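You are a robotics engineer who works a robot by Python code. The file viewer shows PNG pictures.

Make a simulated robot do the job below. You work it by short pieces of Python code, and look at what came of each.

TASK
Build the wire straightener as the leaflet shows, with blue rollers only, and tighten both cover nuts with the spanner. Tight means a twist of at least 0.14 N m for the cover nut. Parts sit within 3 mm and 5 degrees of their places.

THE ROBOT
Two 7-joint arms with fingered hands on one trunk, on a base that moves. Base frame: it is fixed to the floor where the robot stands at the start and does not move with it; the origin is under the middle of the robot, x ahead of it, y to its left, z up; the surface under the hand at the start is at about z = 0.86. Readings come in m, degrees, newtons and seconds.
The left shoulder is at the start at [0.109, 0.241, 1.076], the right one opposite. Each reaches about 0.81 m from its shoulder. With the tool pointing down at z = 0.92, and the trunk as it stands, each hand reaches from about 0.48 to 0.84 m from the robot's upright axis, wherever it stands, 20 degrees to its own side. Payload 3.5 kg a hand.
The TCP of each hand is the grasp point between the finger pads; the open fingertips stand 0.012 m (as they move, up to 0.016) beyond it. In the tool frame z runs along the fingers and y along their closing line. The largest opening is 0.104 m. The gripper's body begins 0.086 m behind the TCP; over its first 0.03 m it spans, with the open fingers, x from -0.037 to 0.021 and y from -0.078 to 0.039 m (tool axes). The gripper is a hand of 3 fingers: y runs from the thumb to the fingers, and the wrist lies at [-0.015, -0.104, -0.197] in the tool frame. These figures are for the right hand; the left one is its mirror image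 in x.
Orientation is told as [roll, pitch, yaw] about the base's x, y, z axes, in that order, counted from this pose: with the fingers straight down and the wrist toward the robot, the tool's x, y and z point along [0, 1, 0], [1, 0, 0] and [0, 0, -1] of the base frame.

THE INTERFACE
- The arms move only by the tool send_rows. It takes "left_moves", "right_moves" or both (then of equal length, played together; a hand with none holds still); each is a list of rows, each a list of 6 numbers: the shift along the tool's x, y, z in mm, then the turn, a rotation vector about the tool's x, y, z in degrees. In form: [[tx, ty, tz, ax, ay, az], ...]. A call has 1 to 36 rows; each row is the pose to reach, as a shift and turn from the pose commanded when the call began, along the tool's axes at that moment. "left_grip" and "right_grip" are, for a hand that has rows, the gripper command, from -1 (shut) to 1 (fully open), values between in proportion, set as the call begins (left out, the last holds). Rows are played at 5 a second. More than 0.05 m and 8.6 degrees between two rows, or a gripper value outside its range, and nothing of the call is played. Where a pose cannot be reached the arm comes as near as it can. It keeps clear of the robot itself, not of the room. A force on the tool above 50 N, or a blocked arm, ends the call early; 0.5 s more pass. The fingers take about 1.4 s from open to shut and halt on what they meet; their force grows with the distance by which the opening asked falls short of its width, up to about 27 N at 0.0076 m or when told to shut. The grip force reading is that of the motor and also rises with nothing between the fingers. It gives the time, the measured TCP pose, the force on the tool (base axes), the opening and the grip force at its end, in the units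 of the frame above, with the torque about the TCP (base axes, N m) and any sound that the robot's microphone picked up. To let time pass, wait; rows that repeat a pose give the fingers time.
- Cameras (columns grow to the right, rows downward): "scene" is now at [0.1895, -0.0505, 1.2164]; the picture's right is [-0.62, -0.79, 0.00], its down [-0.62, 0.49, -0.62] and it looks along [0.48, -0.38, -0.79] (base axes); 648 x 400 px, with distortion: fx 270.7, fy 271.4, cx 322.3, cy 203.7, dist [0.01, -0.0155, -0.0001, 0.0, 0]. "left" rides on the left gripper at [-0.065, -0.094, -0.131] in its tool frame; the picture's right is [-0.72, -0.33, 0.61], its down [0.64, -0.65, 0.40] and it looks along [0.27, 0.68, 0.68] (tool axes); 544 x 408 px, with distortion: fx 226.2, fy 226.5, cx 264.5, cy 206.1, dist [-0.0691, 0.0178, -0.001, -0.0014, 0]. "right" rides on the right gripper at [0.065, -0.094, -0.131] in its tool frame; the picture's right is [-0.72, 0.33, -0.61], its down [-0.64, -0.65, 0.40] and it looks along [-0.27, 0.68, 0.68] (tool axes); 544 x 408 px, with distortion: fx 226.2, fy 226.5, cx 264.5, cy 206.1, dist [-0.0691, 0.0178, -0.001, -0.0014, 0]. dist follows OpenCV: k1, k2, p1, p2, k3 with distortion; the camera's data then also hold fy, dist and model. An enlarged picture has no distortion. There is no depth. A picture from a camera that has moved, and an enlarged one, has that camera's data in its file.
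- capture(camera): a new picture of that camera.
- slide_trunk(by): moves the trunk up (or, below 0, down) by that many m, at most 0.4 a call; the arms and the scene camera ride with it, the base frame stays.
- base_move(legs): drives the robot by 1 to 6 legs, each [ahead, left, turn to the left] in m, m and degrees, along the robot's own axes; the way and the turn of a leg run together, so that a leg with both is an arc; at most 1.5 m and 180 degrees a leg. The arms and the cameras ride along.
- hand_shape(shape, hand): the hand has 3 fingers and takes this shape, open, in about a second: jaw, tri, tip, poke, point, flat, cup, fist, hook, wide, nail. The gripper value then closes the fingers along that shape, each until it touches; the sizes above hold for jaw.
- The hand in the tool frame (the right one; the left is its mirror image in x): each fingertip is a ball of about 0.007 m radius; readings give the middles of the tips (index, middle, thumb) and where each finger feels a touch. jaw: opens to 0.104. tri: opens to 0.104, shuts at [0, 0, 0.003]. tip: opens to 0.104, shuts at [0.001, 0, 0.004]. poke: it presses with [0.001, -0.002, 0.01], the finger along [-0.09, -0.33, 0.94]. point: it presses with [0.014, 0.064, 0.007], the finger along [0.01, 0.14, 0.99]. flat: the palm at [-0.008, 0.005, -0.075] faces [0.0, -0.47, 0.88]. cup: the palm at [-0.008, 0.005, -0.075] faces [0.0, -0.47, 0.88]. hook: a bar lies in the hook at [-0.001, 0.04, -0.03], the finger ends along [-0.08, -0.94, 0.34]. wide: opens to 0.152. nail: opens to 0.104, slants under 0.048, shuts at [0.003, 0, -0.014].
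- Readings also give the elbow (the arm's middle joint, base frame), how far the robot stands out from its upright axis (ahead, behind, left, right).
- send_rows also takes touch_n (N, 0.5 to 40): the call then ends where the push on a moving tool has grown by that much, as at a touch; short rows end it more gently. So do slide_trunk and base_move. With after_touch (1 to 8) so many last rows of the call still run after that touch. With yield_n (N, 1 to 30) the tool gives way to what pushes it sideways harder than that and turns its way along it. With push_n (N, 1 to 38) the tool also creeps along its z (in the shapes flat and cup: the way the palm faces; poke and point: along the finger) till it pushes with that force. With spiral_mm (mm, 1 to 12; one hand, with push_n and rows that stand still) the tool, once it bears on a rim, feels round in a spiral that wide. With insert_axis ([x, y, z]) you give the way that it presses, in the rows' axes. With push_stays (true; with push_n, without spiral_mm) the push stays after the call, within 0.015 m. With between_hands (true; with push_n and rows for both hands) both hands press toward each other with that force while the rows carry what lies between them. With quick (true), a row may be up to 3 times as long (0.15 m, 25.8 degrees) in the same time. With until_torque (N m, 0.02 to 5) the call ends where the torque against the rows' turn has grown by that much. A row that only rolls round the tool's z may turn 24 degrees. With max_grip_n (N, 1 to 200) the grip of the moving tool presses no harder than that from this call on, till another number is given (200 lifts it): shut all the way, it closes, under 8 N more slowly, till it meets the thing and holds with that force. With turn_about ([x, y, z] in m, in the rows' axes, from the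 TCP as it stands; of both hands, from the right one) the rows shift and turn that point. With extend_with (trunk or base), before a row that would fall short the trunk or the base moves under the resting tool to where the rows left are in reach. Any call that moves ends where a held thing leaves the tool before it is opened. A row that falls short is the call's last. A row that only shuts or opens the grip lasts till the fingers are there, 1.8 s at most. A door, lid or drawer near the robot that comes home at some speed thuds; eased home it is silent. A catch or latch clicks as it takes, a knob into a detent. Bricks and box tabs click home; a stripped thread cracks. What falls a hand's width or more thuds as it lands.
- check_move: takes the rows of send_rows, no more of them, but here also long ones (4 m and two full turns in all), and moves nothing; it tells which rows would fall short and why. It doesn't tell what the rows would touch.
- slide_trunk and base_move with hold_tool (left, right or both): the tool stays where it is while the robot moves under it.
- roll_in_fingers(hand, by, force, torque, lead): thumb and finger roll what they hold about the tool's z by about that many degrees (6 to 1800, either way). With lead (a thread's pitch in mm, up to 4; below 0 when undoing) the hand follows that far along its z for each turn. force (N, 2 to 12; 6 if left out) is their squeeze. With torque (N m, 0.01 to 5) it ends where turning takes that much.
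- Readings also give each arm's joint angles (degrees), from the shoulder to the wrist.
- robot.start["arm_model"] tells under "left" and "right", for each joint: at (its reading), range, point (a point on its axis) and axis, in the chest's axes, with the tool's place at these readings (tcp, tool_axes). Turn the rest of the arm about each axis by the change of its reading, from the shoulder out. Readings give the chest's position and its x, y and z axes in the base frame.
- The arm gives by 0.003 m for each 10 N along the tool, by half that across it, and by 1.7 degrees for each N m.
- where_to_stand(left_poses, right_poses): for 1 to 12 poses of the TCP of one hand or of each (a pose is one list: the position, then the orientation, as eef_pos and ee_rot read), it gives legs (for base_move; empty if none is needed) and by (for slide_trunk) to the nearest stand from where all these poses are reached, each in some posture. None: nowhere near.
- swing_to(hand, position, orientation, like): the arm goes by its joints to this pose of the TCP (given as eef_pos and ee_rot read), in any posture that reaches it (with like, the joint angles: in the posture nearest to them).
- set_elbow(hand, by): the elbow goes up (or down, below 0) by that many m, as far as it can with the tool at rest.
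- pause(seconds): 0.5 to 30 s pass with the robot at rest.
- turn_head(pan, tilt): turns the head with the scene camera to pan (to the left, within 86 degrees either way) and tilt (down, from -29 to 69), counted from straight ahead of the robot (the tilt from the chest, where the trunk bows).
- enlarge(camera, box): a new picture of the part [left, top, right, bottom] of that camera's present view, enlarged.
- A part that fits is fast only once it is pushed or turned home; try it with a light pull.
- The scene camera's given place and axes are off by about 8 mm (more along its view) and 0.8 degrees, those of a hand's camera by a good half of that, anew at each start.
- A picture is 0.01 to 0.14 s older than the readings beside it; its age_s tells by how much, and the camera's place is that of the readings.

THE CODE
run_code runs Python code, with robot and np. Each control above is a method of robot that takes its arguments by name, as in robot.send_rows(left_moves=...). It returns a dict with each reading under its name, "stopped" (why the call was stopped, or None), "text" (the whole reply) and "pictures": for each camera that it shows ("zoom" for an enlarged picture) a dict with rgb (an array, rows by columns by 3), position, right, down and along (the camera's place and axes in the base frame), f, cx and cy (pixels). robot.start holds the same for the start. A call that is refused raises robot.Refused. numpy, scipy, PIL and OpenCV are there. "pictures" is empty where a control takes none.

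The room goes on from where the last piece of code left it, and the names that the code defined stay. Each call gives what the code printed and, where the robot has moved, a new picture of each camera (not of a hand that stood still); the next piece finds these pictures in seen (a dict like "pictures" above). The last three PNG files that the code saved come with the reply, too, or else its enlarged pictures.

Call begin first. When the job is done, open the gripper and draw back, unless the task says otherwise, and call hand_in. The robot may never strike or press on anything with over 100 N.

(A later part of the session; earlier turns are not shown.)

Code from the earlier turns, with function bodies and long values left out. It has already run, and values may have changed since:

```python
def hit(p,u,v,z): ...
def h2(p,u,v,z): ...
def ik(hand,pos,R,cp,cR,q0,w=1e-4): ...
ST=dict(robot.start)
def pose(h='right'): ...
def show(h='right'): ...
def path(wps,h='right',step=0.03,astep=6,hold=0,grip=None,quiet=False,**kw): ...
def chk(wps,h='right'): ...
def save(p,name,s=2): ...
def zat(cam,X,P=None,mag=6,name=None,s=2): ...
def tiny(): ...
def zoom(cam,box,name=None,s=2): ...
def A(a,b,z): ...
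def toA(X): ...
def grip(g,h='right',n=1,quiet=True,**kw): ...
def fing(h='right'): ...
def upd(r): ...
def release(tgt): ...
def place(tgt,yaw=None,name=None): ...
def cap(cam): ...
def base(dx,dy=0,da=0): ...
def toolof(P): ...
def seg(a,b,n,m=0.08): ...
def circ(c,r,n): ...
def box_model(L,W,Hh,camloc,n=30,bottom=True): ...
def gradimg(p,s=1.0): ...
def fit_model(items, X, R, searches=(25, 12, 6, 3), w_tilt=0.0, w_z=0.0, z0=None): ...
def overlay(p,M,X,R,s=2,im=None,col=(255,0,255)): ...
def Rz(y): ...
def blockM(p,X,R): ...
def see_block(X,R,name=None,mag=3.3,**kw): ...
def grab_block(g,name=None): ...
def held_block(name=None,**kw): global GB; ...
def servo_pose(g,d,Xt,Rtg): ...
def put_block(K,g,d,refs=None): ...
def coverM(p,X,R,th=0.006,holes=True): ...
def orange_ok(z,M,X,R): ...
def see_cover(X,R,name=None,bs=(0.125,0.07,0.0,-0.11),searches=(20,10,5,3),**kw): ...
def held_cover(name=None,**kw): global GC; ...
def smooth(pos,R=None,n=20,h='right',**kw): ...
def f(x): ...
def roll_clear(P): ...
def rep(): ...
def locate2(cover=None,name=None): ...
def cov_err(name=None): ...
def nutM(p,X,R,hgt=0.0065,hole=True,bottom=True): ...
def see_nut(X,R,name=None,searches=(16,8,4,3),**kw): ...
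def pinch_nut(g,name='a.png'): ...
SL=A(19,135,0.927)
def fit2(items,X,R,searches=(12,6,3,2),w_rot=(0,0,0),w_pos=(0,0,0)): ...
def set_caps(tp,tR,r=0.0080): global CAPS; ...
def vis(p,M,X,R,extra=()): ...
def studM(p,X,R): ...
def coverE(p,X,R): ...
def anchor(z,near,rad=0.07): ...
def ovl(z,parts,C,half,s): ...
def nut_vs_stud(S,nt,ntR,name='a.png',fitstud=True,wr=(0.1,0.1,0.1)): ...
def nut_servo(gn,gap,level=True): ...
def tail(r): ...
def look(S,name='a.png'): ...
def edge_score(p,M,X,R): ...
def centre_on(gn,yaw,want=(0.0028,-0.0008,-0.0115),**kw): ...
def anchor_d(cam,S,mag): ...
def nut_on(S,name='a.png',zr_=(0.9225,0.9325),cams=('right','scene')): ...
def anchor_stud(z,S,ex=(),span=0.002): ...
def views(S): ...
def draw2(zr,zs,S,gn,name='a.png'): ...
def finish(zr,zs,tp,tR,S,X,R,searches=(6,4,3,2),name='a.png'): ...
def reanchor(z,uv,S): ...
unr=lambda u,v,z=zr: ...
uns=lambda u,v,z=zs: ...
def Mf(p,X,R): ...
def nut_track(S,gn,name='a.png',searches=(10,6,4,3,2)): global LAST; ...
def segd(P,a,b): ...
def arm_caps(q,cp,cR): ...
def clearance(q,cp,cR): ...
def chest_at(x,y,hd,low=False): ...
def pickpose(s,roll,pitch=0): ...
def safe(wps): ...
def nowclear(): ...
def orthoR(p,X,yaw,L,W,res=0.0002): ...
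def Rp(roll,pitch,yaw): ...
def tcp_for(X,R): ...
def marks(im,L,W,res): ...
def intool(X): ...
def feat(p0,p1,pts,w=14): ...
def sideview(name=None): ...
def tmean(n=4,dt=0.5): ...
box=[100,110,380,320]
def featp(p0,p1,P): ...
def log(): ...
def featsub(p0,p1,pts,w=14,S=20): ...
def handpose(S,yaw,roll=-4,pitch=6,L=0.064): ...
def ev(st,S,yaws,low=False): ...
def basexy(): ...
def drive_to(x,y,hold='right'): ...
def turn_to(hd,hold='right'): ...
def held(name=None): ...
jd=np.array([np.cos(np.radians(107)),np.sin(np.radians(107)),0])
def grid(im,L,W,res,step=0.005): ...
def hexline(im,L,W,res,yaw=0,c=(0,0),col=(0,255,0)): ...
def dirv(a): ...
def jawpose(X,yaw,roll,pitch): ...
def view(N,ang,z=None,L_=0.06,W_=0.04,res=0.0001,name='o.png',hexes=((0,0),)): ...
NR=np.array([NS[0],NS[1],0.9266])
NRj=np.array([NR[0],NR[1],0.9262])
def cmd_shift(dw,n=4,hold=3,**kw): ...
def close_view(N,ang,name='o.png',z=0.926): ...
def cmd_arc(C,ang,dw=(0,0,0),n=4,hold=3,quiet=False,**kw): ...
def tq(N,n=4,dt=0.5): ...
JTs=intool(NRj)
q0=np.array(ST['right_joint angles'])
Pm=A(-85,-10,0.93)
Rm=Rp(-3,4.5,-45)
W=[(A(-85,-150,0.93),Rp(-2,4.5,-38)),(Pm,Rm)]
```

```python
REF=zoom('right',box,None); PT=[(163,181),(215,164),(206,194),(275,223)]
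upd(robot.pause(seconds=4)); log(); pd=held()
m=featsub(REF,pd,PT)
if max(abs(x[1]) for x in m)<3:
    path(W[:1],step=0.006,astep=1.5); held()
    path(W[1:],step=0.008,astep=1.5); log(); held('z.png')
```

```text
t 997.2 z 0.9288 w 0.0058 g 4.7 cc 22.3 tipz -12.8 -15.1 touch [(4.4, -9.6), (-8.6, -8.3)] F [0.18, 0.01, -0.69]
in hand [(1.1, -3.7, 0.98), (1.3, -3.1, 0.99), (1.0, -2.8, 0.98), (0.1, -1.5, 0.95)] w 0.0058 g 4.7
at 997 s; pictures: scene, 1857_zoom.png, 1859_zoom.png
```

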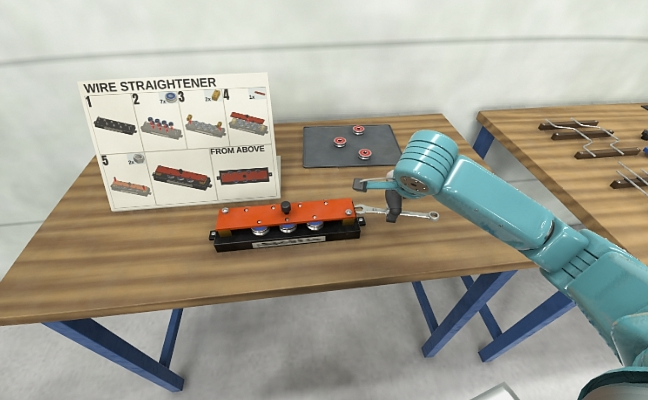

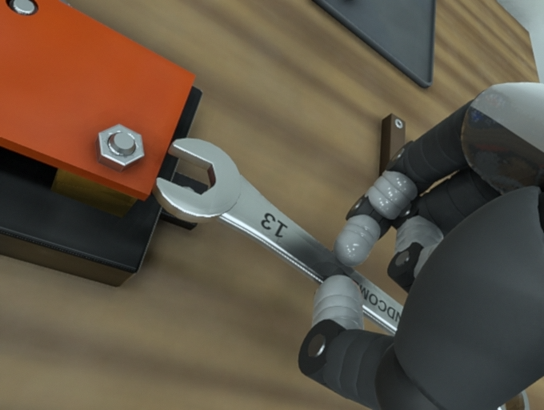

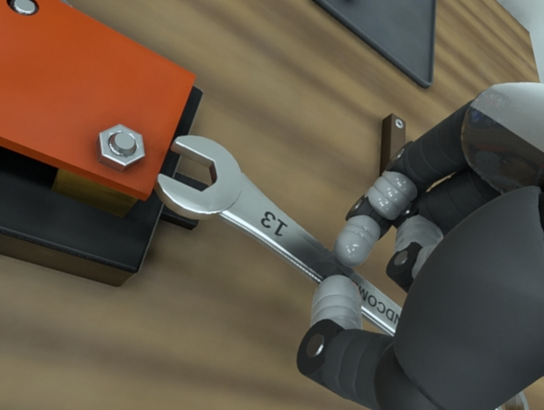

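```python
path(W[:1],step=0.006,astep=1.5); held()
path(W[1:],step=0.008,astep=1.5); log(); held('z.png');
```

```text
t=1000.2 pos [0.2736, -0.1224, 0.9314] rot [-1.9, 4.5, -38.0] F [0.4, -1.1, -1.1] T [-0.02, 0.01, 0.01] w 0.0058 g 5.3 q [  65.   45.  -66.  127.   39. -115.  102.] stop None
in hand [(0.2, -4.0, 0.91), (0.8, -1.9, 0.93), (0.3, -2.9, 0.98), (-0.9, -1.6, 0.83)] w 0.0058 g 5.3
t=1004.2 pos [0.3061, 0.0148, 0.9298] rot [-2.9, 4.6, -45.3] F [0.0, -1.0, -1.0] T [-0.03, 0.0, 0.01] w 0.0049 g 9.0 q [  90.   18.  -93.  104.   59. -110.  128.] stop None
t 1004.2 z 0.9298 w 0.0049 g 9.0 cc 21.4 tipz -13.8 -13.3 touch [(3.2, -11.2), (-9.2, -5.6)] F [0.18, 0.01, -0.69]
in hand [(-11.6, 10.7, 0.81), (-8.0, 3.2, 0.84), (-9.6, 9.5, 0.89), (-6.9, 5.0, 0.65)] w 0.0049 g 9.0
at 1004 s; pictures: scene, right, z.png
```

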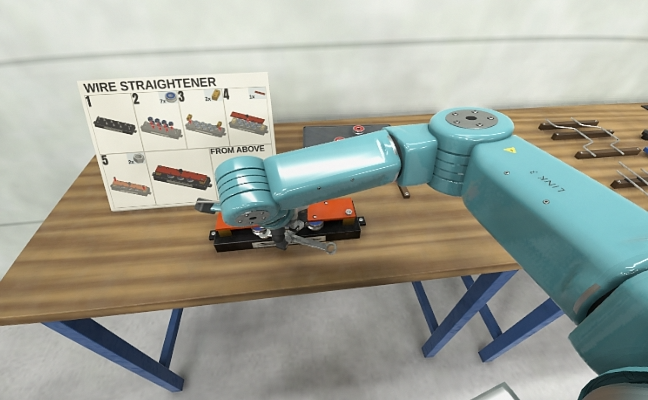

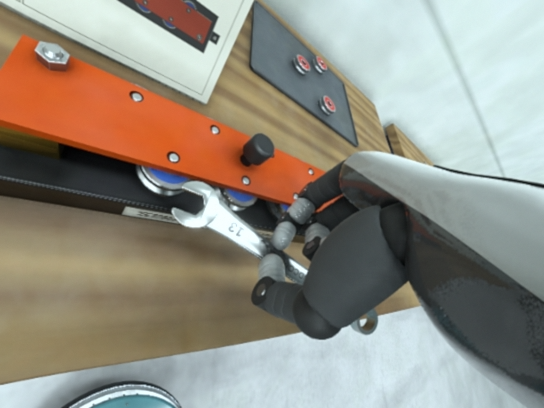

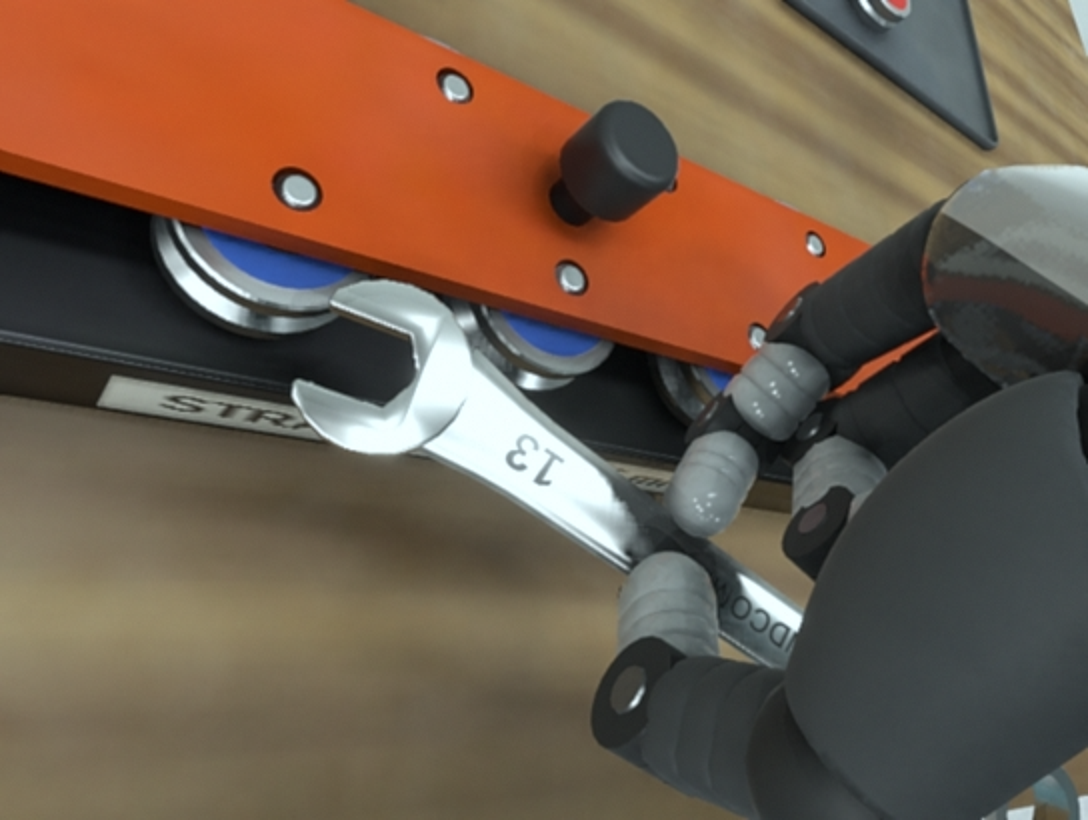

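```python
pd=held('z.png'); print(ST['time'])
pS=zoom('scene',[255,205,345,260],'s.png')
print(np.round(toA(pose()[0]),1))
```

```text
in hand [(-11.6, 10.7, 0.81), (-8.0, 3.2, 0.83), (-9.6, 9.5, 0.88), (-6.9, 5.0, 0.66)] w 0.0049 g 9.0
1004.2
[-84.8  -9.4   0.9]
at 1004 s; pictures: z.png, s.png
```

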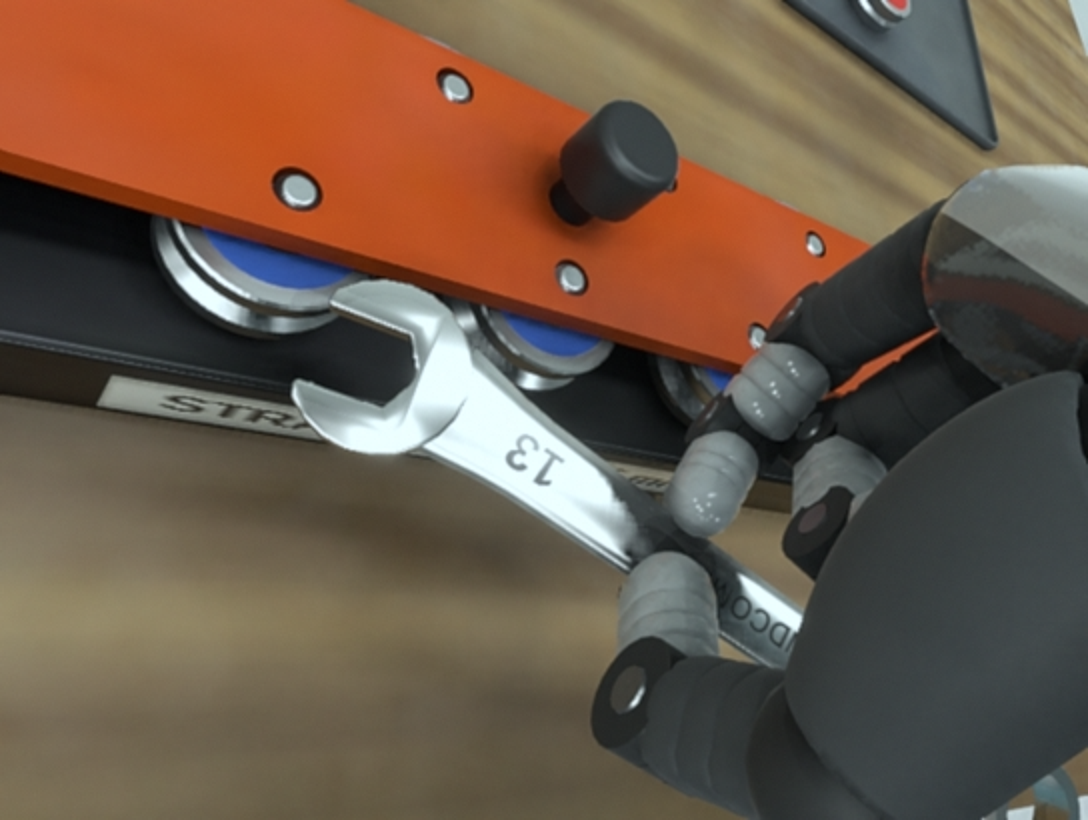

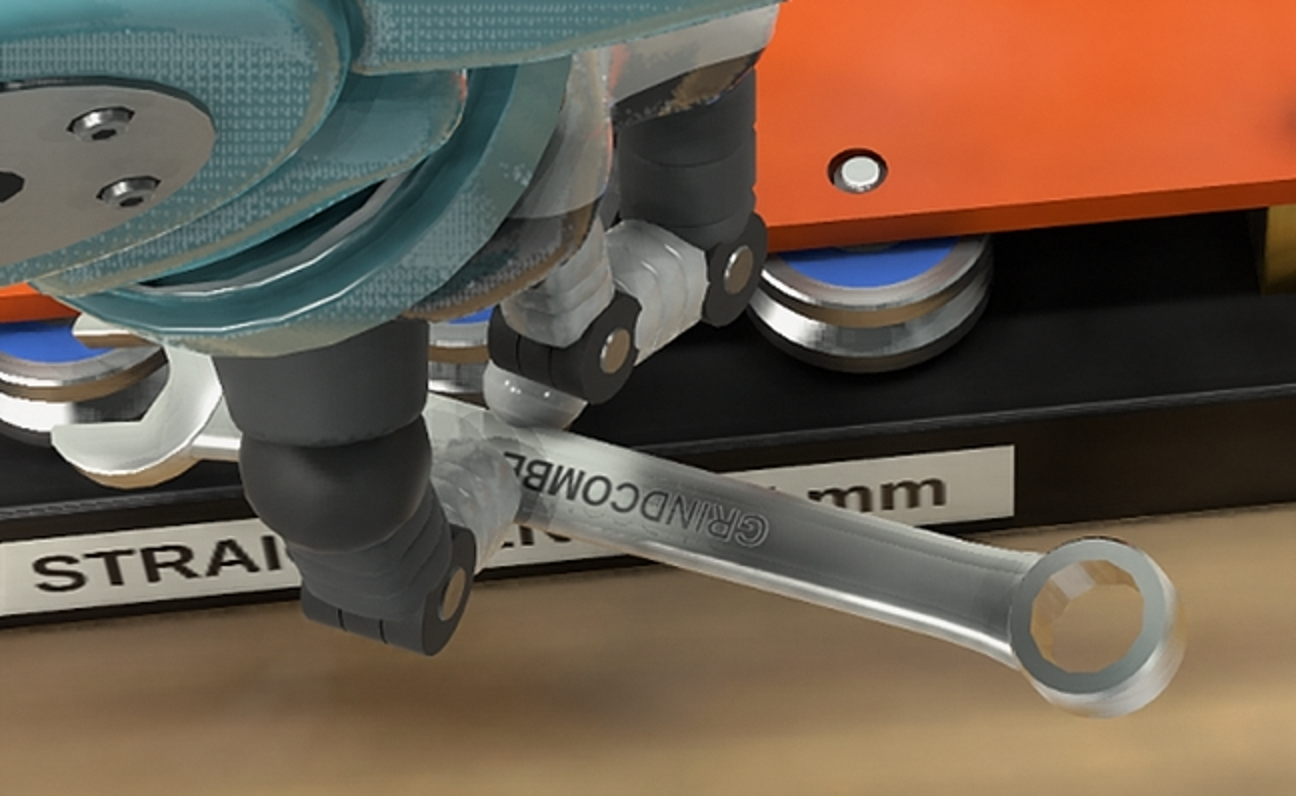

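```python
p0,R0c=pose()
Wd=[(A(-102,-10,0.921),Rp(-2,4,-35)),(A(-113,-10,0.895),Rp(-1,3,-24)),(A(-114,-10,0.870),Rp(0,2,-20))]
chk(Wd+[(A(-114,-10,0.853),Rp(0,0,-20))]); safe(Wd)
pr=cap('right')
# front extents of base and rollers, and the bench edge
print('base front bottom',np.round(toA(h2(pd,100,412,0.8605))[:2]),np.round(toA(h2(pd,600,485,0.8605))[:2]))
print('bench edge',[np.round(toA(hit(pr,*uv,0.8605))[:2]) for uv in [(5,383),(150,357),(290,333),(400,311)]])
```

```text
every row is in reach
right fingertips at the last pose, as now bent (base frame): [[0.286, 0.021, 0.866], [0.272, 0.013, 0.909], [0.266, 0.027, 0.865]]
leaflet clearance 155 fing
base front bottom [-48.  79.] [-47. -47.]
bench edge [array([-148.,  118.]), array([-148.,   47.]), array([-148.,  -90.]), array([-150., -373.])]
at 1004 s; pictures: scene
```

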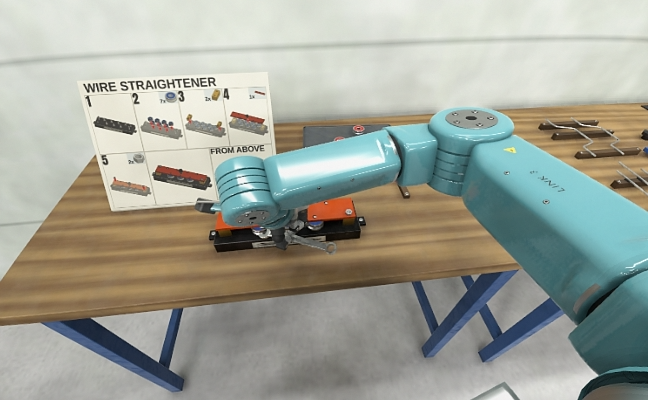

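```python
Wd=[(A(-87,-10,0.9285),Rp(-3,4.5,-44)),(A(-100,-10,0.919),Rp(-2,4,-35)),(A(-108,-10,0.895),Rp(-1,3,-25)),(A(-110,-10,0.876),Rp(0,2,-20)),(A(-110,-10,0.871),Rp(0,2,-20))]
path(Wd,step=0.009,astep=3.5); log()
pd=held('z.png')
pS=zoom('scene',[235,215,355,290],'s.png')
```

```text
t=1006.7 pos [0.2817, 0.0193, 0.87] rot [0.0, 2.4, -19.9] F [0.5, -0.1, -0.5] T [0.0, 0.01, -0.01] w 0.0047 g 9.2 q [  91.   22. -109.  116.   44.  -90.  121.] stop None
t 1006.7 z 0.87 w 0.0047 g 9.2 cc 20.8 tipz -13.8 -14.0 touch [(3.7, -12.2), (-7.9, -5.9)] F [0.18, 0.01, -0.69]
in hand [(-9.0, 11.5, 0.82), (-6.5, 1.8, 0.93), (-8.2, 8.9, 0.87), (-5.8, 3.8, 0.67)] w 0.0047 g 9.2
at 1007 s; pictures: scene, right, z.png, s.png
```

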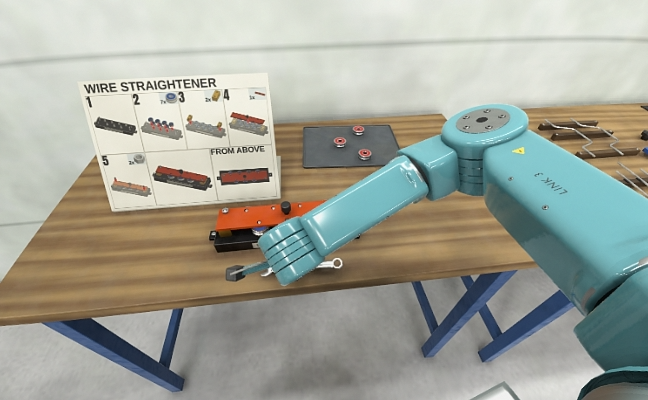

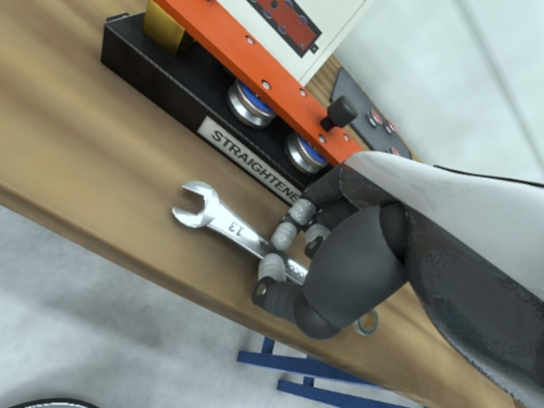

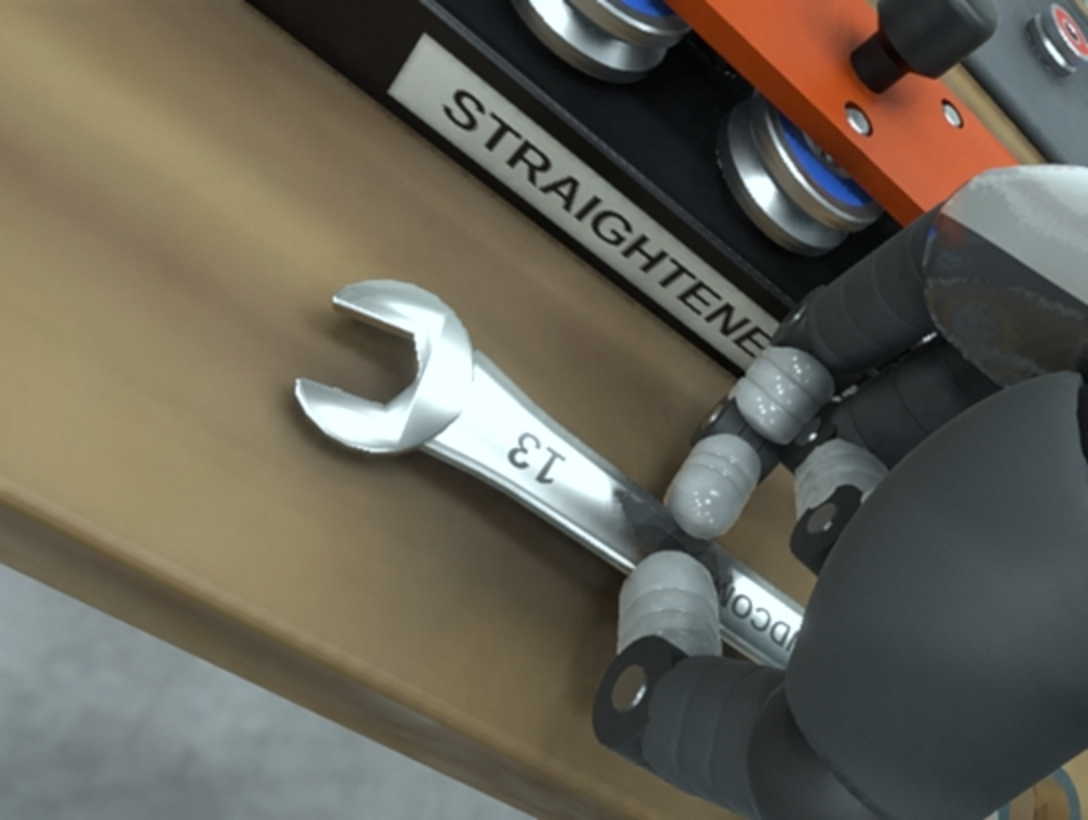

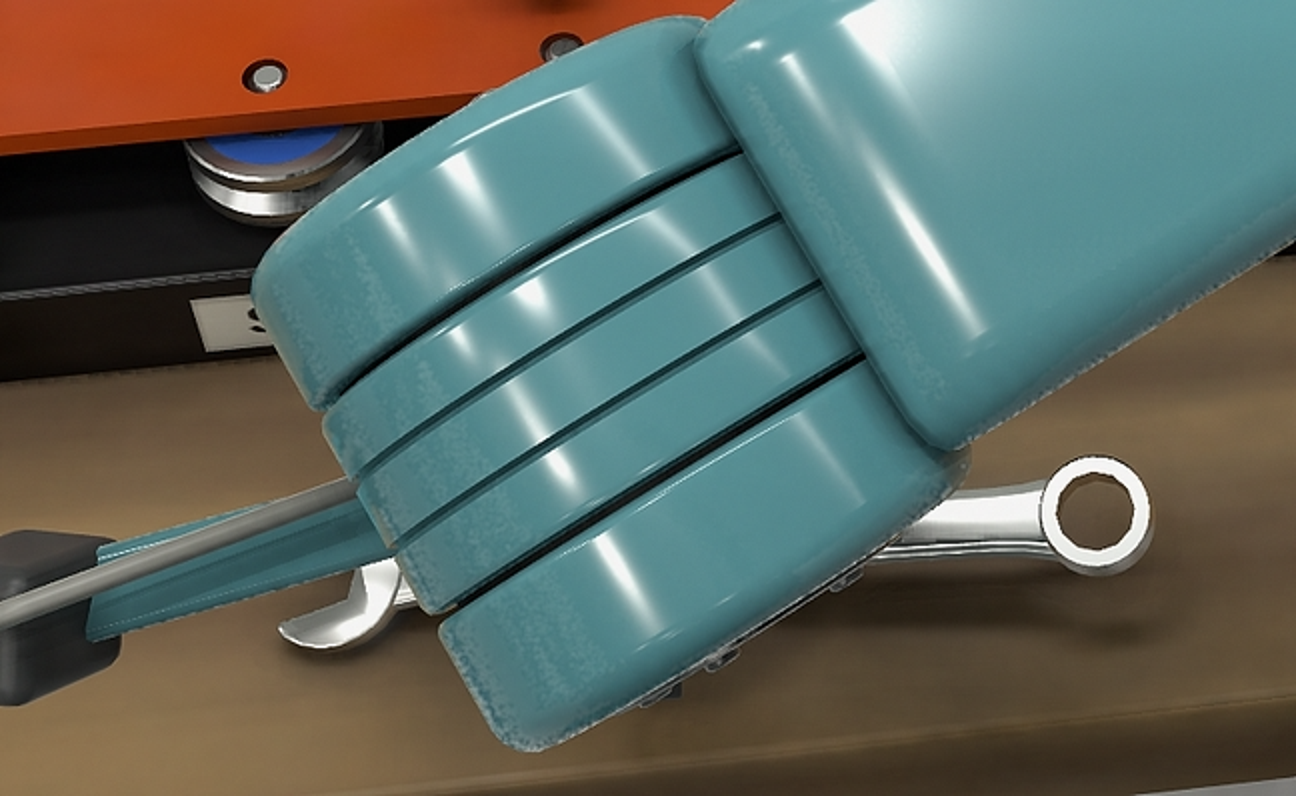

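```python
path([(A(-110,-10,0.858),Rp(0,0,-20))],step=0.002,astep=0.5,touch_n=2.5); log()
grip(-0.62,n=5); fing()
p0,_=pose()
path([(p0+[0,0,0.022],Rp(0,0,-20))],step=0.006,touch_n=4)
pr=zoom('right',[110,130,400,348],'z.png')
```

```text
t=1008.6 pos [0.2811, 0.0185, 0.8587] rot [-0.3, -0.3, -19.8] F [0.3, -0.4, -0.2] T [0.06, 0.01, -0.03] w 0.0058 g 9.0 q [  90.   21. -111.  115.   40.  -92.  123.] stop None
t 1008.6 z 0.8587 w 0.0058 g 9.0 cc 23.6 tipz -11.4 -16.0 touch [(6.7, -8.1), (-5.3, -8.4)] F [0.18, 0.01, -0.69]
tips [[0.002, 0.0176, -0.0139], [-0.0091, -0.0042, -0.0482], [0.0019, -0.0182, -0.0152]] touch None
t=1011.9 pos [0.2805, 0.0202, 0.8805] rot [0.2, -0.1, -20.1] F [0.0, -0.2, 0.1] T [0.01, -0.01, 0.02] w 0.0206 g 0.0 q [  93.   22. -109.  118.   44.  -93.  123.] stop None
at 1012 s; pictures: scene, right, z.png
```

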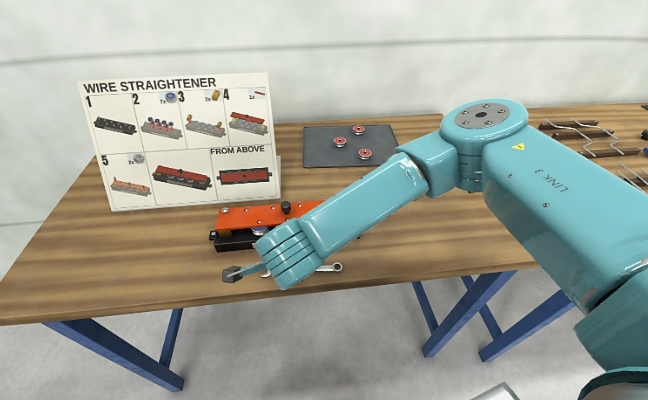

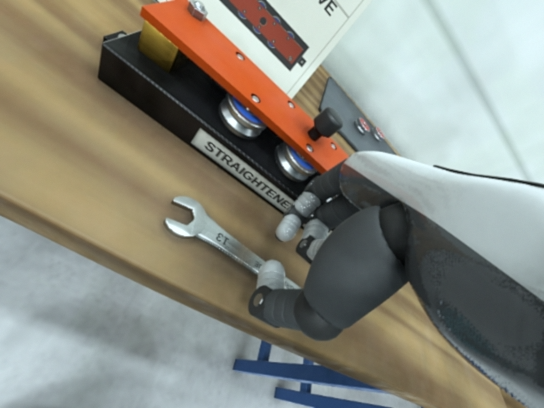

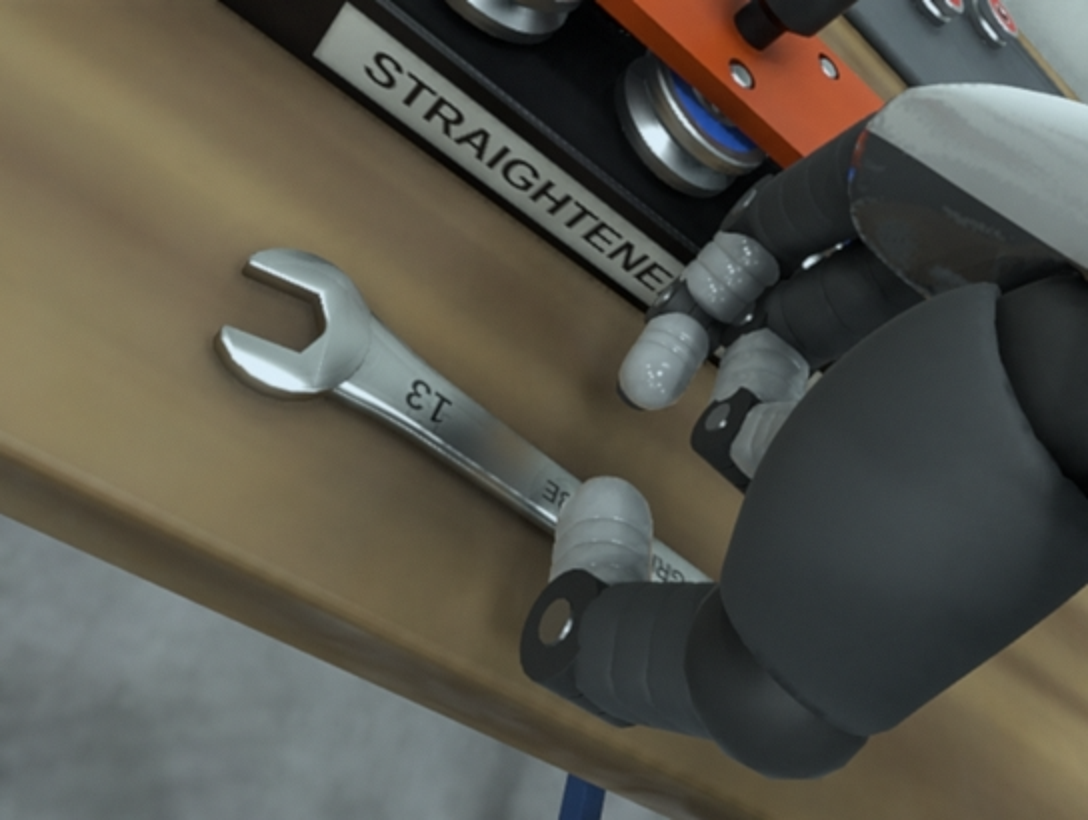

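```python
Et=h2(pr,553,490,0.8665); T3=h2(pr,419,396,0.8665); d=T3-Et; print(np.round(Et,4),np.round(toA(Et)[:2],1),np.degrees(np.arctan2(d[1],d[0])))
q0=np.array(ST['right_joint angles'])
poses=[(A(-110,-10,0.853),Rp(0,-2,-18)),(A(-100,30,0.925),Rp(-3,4,-40))]+[handpose(SL,y,-4,4.5) for y in (-58,-75,-100)]
res_=[]
for x in (-0.2,-0.15,-0.1,-0.05):
  for y in (0.25,0.32,0.4,0.48):
    for hd in (0,-12,-24,-36):
        cp,cR=chest_at(x,y,hd); q=q0.copy(); ms=[]
        for P_,R_ in poses:
            q,e,mm=ik('right',P_,R_,cp,cR,q); ms.append(-1 if e>0.002 else round(mm))
            if ms[-1]<8: break
        res_.append((min(ms),x,y,hd,ms))
res_.sort(reverse=True)
for r_ in res_[:10]: print(r_)
tiny()
```

```text
[0.2808 0.0203 0.8665] [-110.6   -9.9] 72.67942615322556
(19, -0.05, 0.48, -24, [27, 25, 27, 23, 19])
(18, -0.1, 0.48, -12, [27, 24, 26, 21, 18])
(17, -0.05, 0.4, -24, [19, 18, 25, 21, 17])
(17, -0.1, 0.48, -24, [37, 32, 29, 24, 17])
(17, -0.1, 0.4, -12, [18, 19, 24, 21, 17])
(17, -0.15, 0.48, -12, [36, 32, 28, 23, 17])
(16, -0.05, 0.48, -36, [39, 35, 30, 24, 16])
(16, -0.15, 0.48, 0, [28, 24, 19, 20, 16])
(16, -0.15, 0.4, 0, [19, 19, 22, 19, 16])
(16, -0.2, 0.48, 0, [37, 33, 28, 22, 16])
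at 1012 s; pictures: t.png
```

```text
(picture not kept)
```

```python
p0,_=pose()
path([(p0+[0,0,0.10],Rp(0,0,-20))],step=0.02)
upd(robot.turn_head(pan=70,tilt=35)); pS=cap('scene'); save(pS,'s.png',2); print(ST['stands out'])
```

```text
t=1013.2 pos [0.2807, 0.0201, 0.9803] rot [0.2, -0.2, -20.1] F [0.4, 0.1, 0.8] T [0.01, -0.03, 0.03] w 0.0206 g 0.1 q [ 103.   24.  -99.  123.   57. -100.  118.] stop None
[0.506, 0.24, 0.599, 0.396]
at 1015 s; pictures: scene, right, s.png
```

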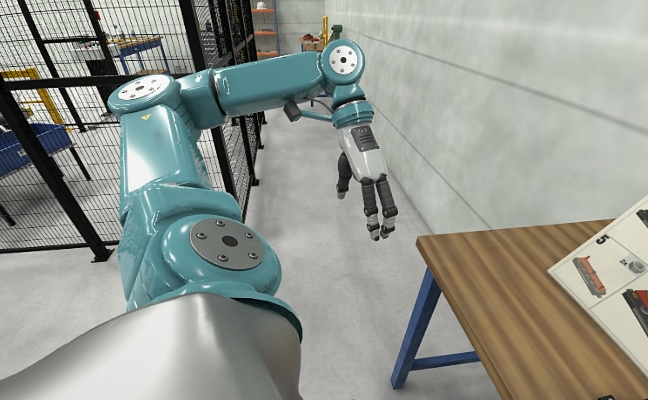

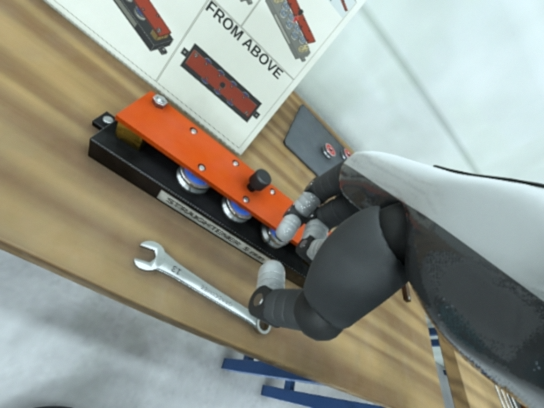

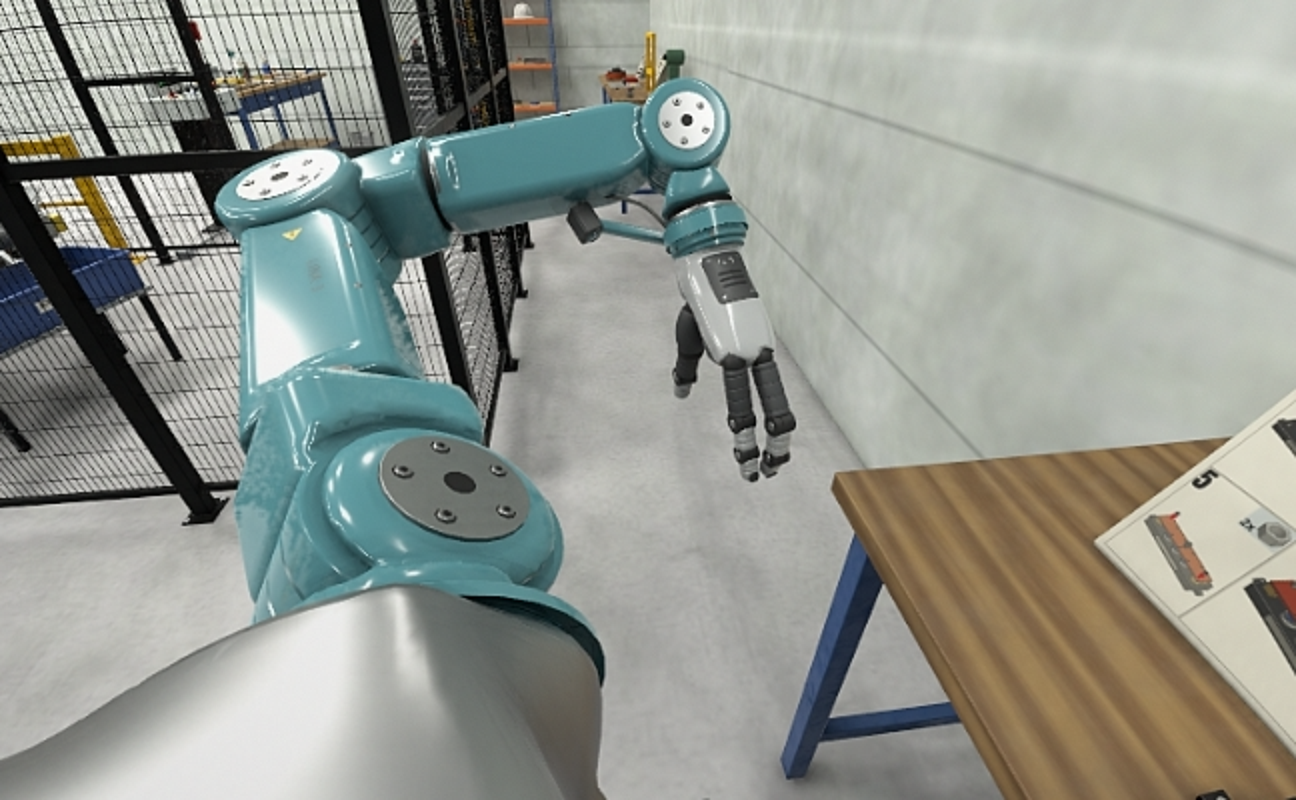

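```python
for uv in [(207,516),(5,510),(488,452),(510,368)]:
    print(uv,np.round(h2(pS,*uv,0.0),2))
print('bench corner',np.round(h2(pS,836,474,0.8605),2),np.round(toA(h2(pS,836,474,0.8605))[:2]))
print(ST['left_elbow'],ST['left_eef_pos'],basexy())
tiny()
```

```text
(207, 516) [-1.03  1.91  0.  ]
(5, 510) [-1.73  2.19  0.  ]
(488, 452) [-0.08  1.92  0.  ]
(510, 368) [0.1  2.53 0.  ]
bench corner [0.38 0.62 0.86] [-151.  595.]
[-0.1465, 0.6364, 1.2492] [0.1211, 0.5013, 1.1007] [-0.1649  0.0983  0.    ]
at 1015 s; pictures: t.png
```

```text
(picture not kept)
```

```python
upd(robot.turn_head(pan=-20,tilt=48))
b=basexy()
r=upd(robot.base_move(legs=[[-0.10-b[0],0.45-b[1],0],[0,0,-20]])); print(basexy(),r['stopped']); show()
SY=72.7; u=dirv(SY); v=dirv(SY-90)
Rk=Rp(0,-2,SY-90)
Pk=np.array([Et[0],Et[1],0.8645])-Rk@[0.003,-0.0007,-0.0097]
W=[(Pk+[0,0,0.11]-0.01*v,Rk),(Pk+[0,0,0.03]-0.003*v,Rk)]
chk(W); safe(W); path(W,step=0.02)
pr=zoom('right',[110,130,400,348],'z.png')
```

```text
[ -0.1019   0.4551 -19.9   ] None
t=1020.8 pos [0.2895, 0.2222, 0.9795] rot [0.1, -0.1, -40.3] F [-0.7, -0.5, -0.8] T [-0.01, -0.01, 0.0] w 0.0206 g 0.0 q [ 103.   24.  -99.  123.   57. -100.  118.] stop None
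every row is in reach
right fingertips at the last pose, as now bent (base frame): [[0.296, 0.015, 0.899], [0.271, 0.011, 0.932], [0.262, 0.026, 0.898]]
leaflet clearance 161 fing
t=1024.3 pos [0.2791, 0.0183, 0.8854] rot [0.0, -1.9, -17.2] F [0.3, -0.5, -0.4] T [-0.01, 0.02, -0.03] w 0.0206 g 0.0 q [  94.   63. -110.  117.   38.  -52.   73.] stop None
at 1024 s; pictures: scene, right, left, z.png
```

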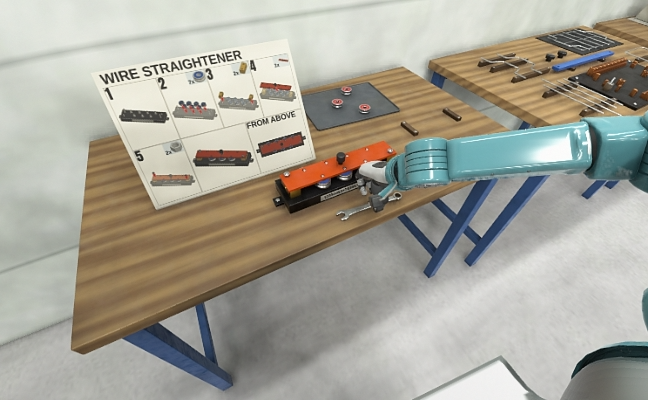

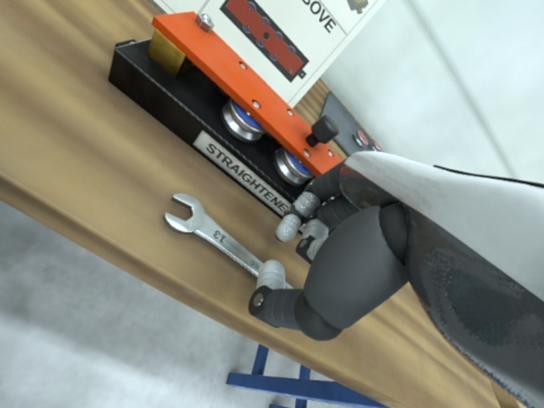

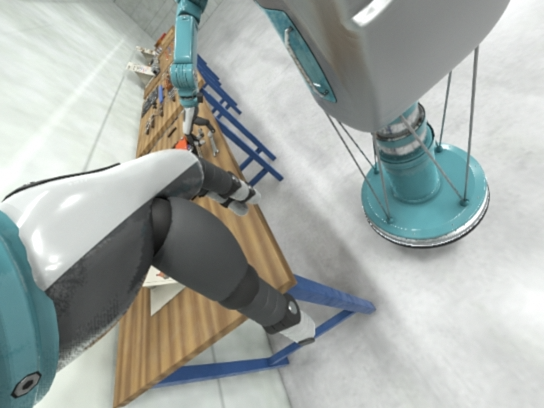

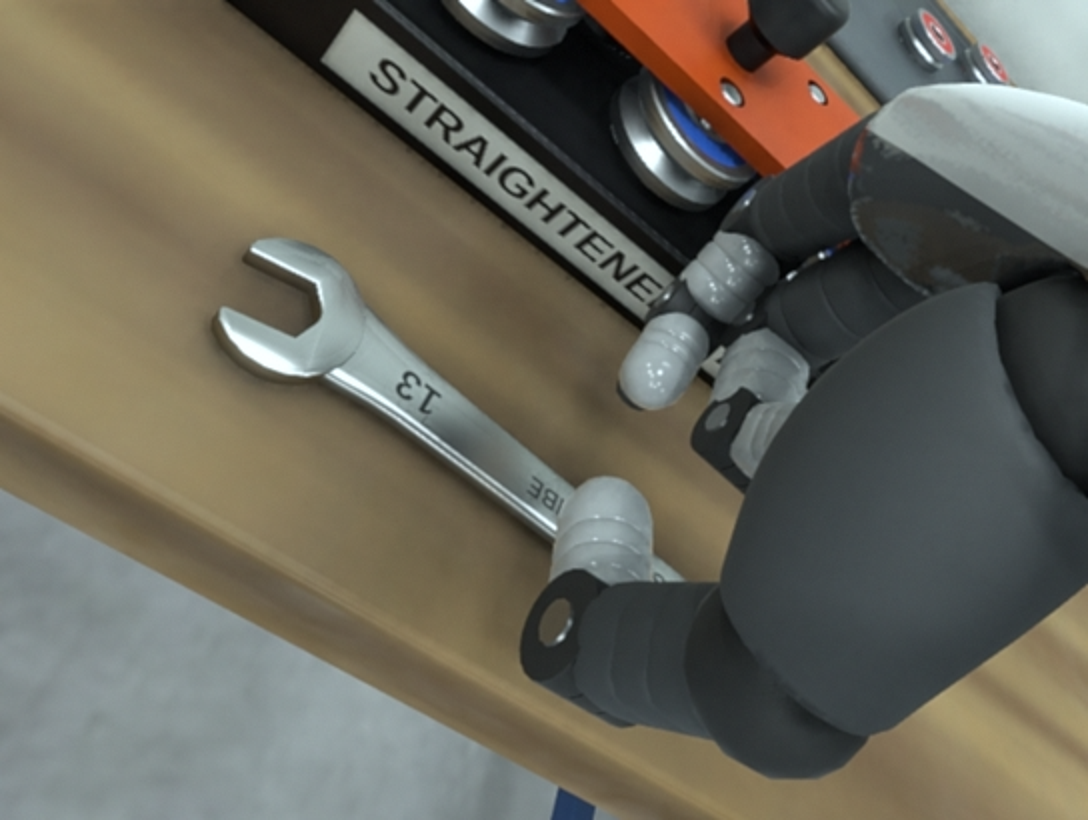

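```python
Et=h2(pr,537,487,0.8665); T3=h2(pr,408,386,0.8665); d=T3-Et; print(np.round(Et,4),np.round(toA(Et)[:2],1),np.degrees(np.arctan2(d[1],d[0])))
im0=marks(orthoR(pr,Et,SY,0.2,0.05,res=0.00015),0.2,0.05,0.00015)
ps=zat('scene',SL,mag=10); pn=zat('right',SL,mag=6)
L_,W_,res=0.04,0.034,0.000066
ims=[hexline(grid(orthoR(P_,np.array([SL[0],SL[1],0.9255]),47,L_,W_,res),L_,W_,res),L_,W_,res) for P_ in (pn,ps)]
row=np.hstack(ims); row=np.pad(row,((0,0),(0,im0.shape[1]-row.shape[1]),(0,0)))
save(np.vstack([im0,row]),'o.png',1); print(SL)
```

```text
[0.2809 0.0203 0.8665] [-110.6   -9.9] 72.32659276364373
[0.4405 0.1313 0.927 ]
at 1024 s; pictures: o.png
```

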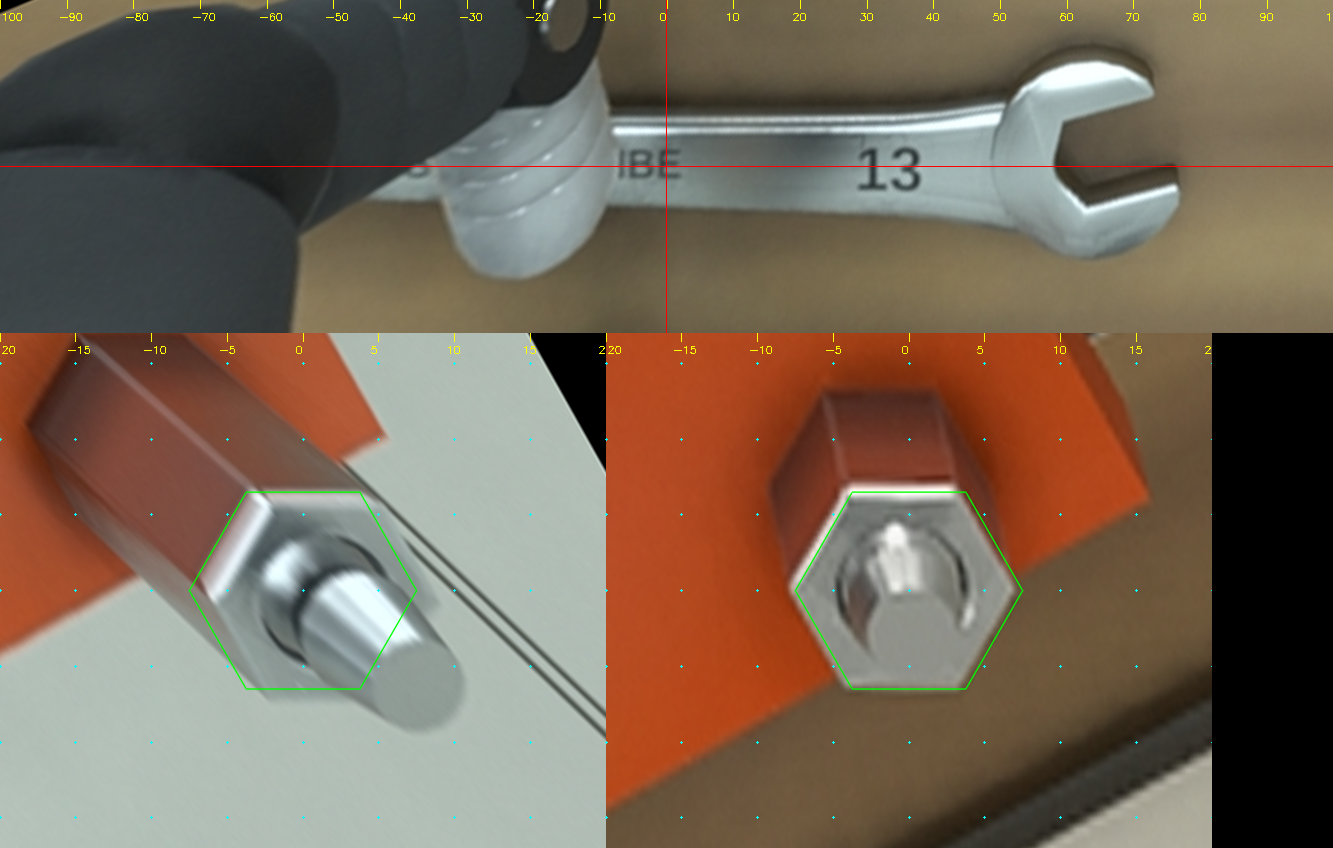

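```python
SY=72.3; u=dirv(SY); v=dirv(SY-90); Rk=Rp(0,-2,SY-90)
Pk=np.array([Et[0],Et[1],0.8645])+0.001*u-Rk@[0.003,-0.0007,-0.0097]; print(Pk)
path([(Pk+[0,0,0.012],Rk),(Pk+[0,0,0.003],Rk)],step=0.004,touch_n=3,hold=1)
upd(robot.send_rows(right_moves=[[0]*6]*7,push_n=2.5)); show(); print(np.round(intool(Et)*1e3,1))
upd(robot.send_rows(right_moves=[[0]*6]*9,right_grip=-1,max_grip_n=5.5,push_n=2.5)); log()
upd(robot.pause(seconds=1.5)); log()
PP=[zoom('right',box,None)]
for i in range(5):
    upd(robot.send_rows(right_moves=[[0,0,-0.25,0,0,0],[0,0,-0.5,0,0,0]]+[[0,0,-0.5,0,0,0]]*5)); log()
    PP.append(zoom('right',box,None))
def six(PP):
    PP=list(PP)
    while len(PP)<6: PP.append(PP[-1])
    save(np.vstack([np.hstack([x['rgb'][100:350,130:430] for x in PP[:3]]),np.hstack([x['rgb'][100:350,130:430] for x in PP[3:6]])]),'z.png',1.5)
six(PP)
```

```text
[0.2813 0.0181 0.8548]
t=1026.2 pos [0.2814, 0.0189, 0.8559] rot [0.0, -1.9, -17.7] F [0.1, -0.7, 0.0] T [-0.01, -0.01, -0.01] w 0.0206 g 0.0 q [  90.   61. -111.  114.   33.  -50.   77.] stop None
t=1027.8 pos [0.2812, 0.018, 0.8536] rot [0.0, -1.9, -17.7] F [0.1, -0.2, 1.9] T [0.01, 0.01, 0.01] w 0.0208 g 0.1 q [  90.   61. -110.  113.   33.  -50.   77.] stop None
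[  2.1  -0.6 -12.9]
t 1030.0 z 0.8535 w 0.0089 g 5.0 cc 23.5 tipz -14.2 -15.9 touch [(5.4, -12.0), (-8.7, -11.4)] F [-0.36, -0.14, 2.31]
t 1031.5 z 0.8535 w 0.0089 g 4.7 cc 23.5 tipz -14.2 -15.9 touch [(5.8, -11.4), (-7.8, -12.2)] F [-0.24, -0.38, 2.58]
t 1033.0 z 0.8541 w 0.0093 g 4.5 cc 23.5 tipz -14.2 -15.9 touch [(5.9, -10.8), (-8.0, -10.7)] F [-0.31, -0.05, 1.43]
t 1034.5 z 0.8541 w 0.0087 g 5.0 cc 23.5 tipz -14.2 -15.9 touch [(6.3, -11.0), (-8.3, -10.8)] F [-0.38, 0.19, 1.48]
t 1036.0 z 0.8532 w 0.0086 g 4.8 cc 23.7 tipz -13.3 -15.9 touch [(6.9, -10.2), (-8.2, -10.8)] F [-0.02, -0.32, 0.86]
t 1037.5 z 0.8532 w 0.0086 g 4.7 cc 23.7 tipz -13.3 -15.9 touch [(5.9, -9.7), (-7.8, -11.1)] F [-0.17, -0.22, 0.95]
t 1039.0 z 0.8551 w 0.0076 g 6.0 cc 23.4 tipz -14.4 -16.1 touch [(5.0, -9.3), (-8.9, -10.3)] F [0.35, -0.05, 1.05]
at 1039 s; pictures: scene, right, z.png
```

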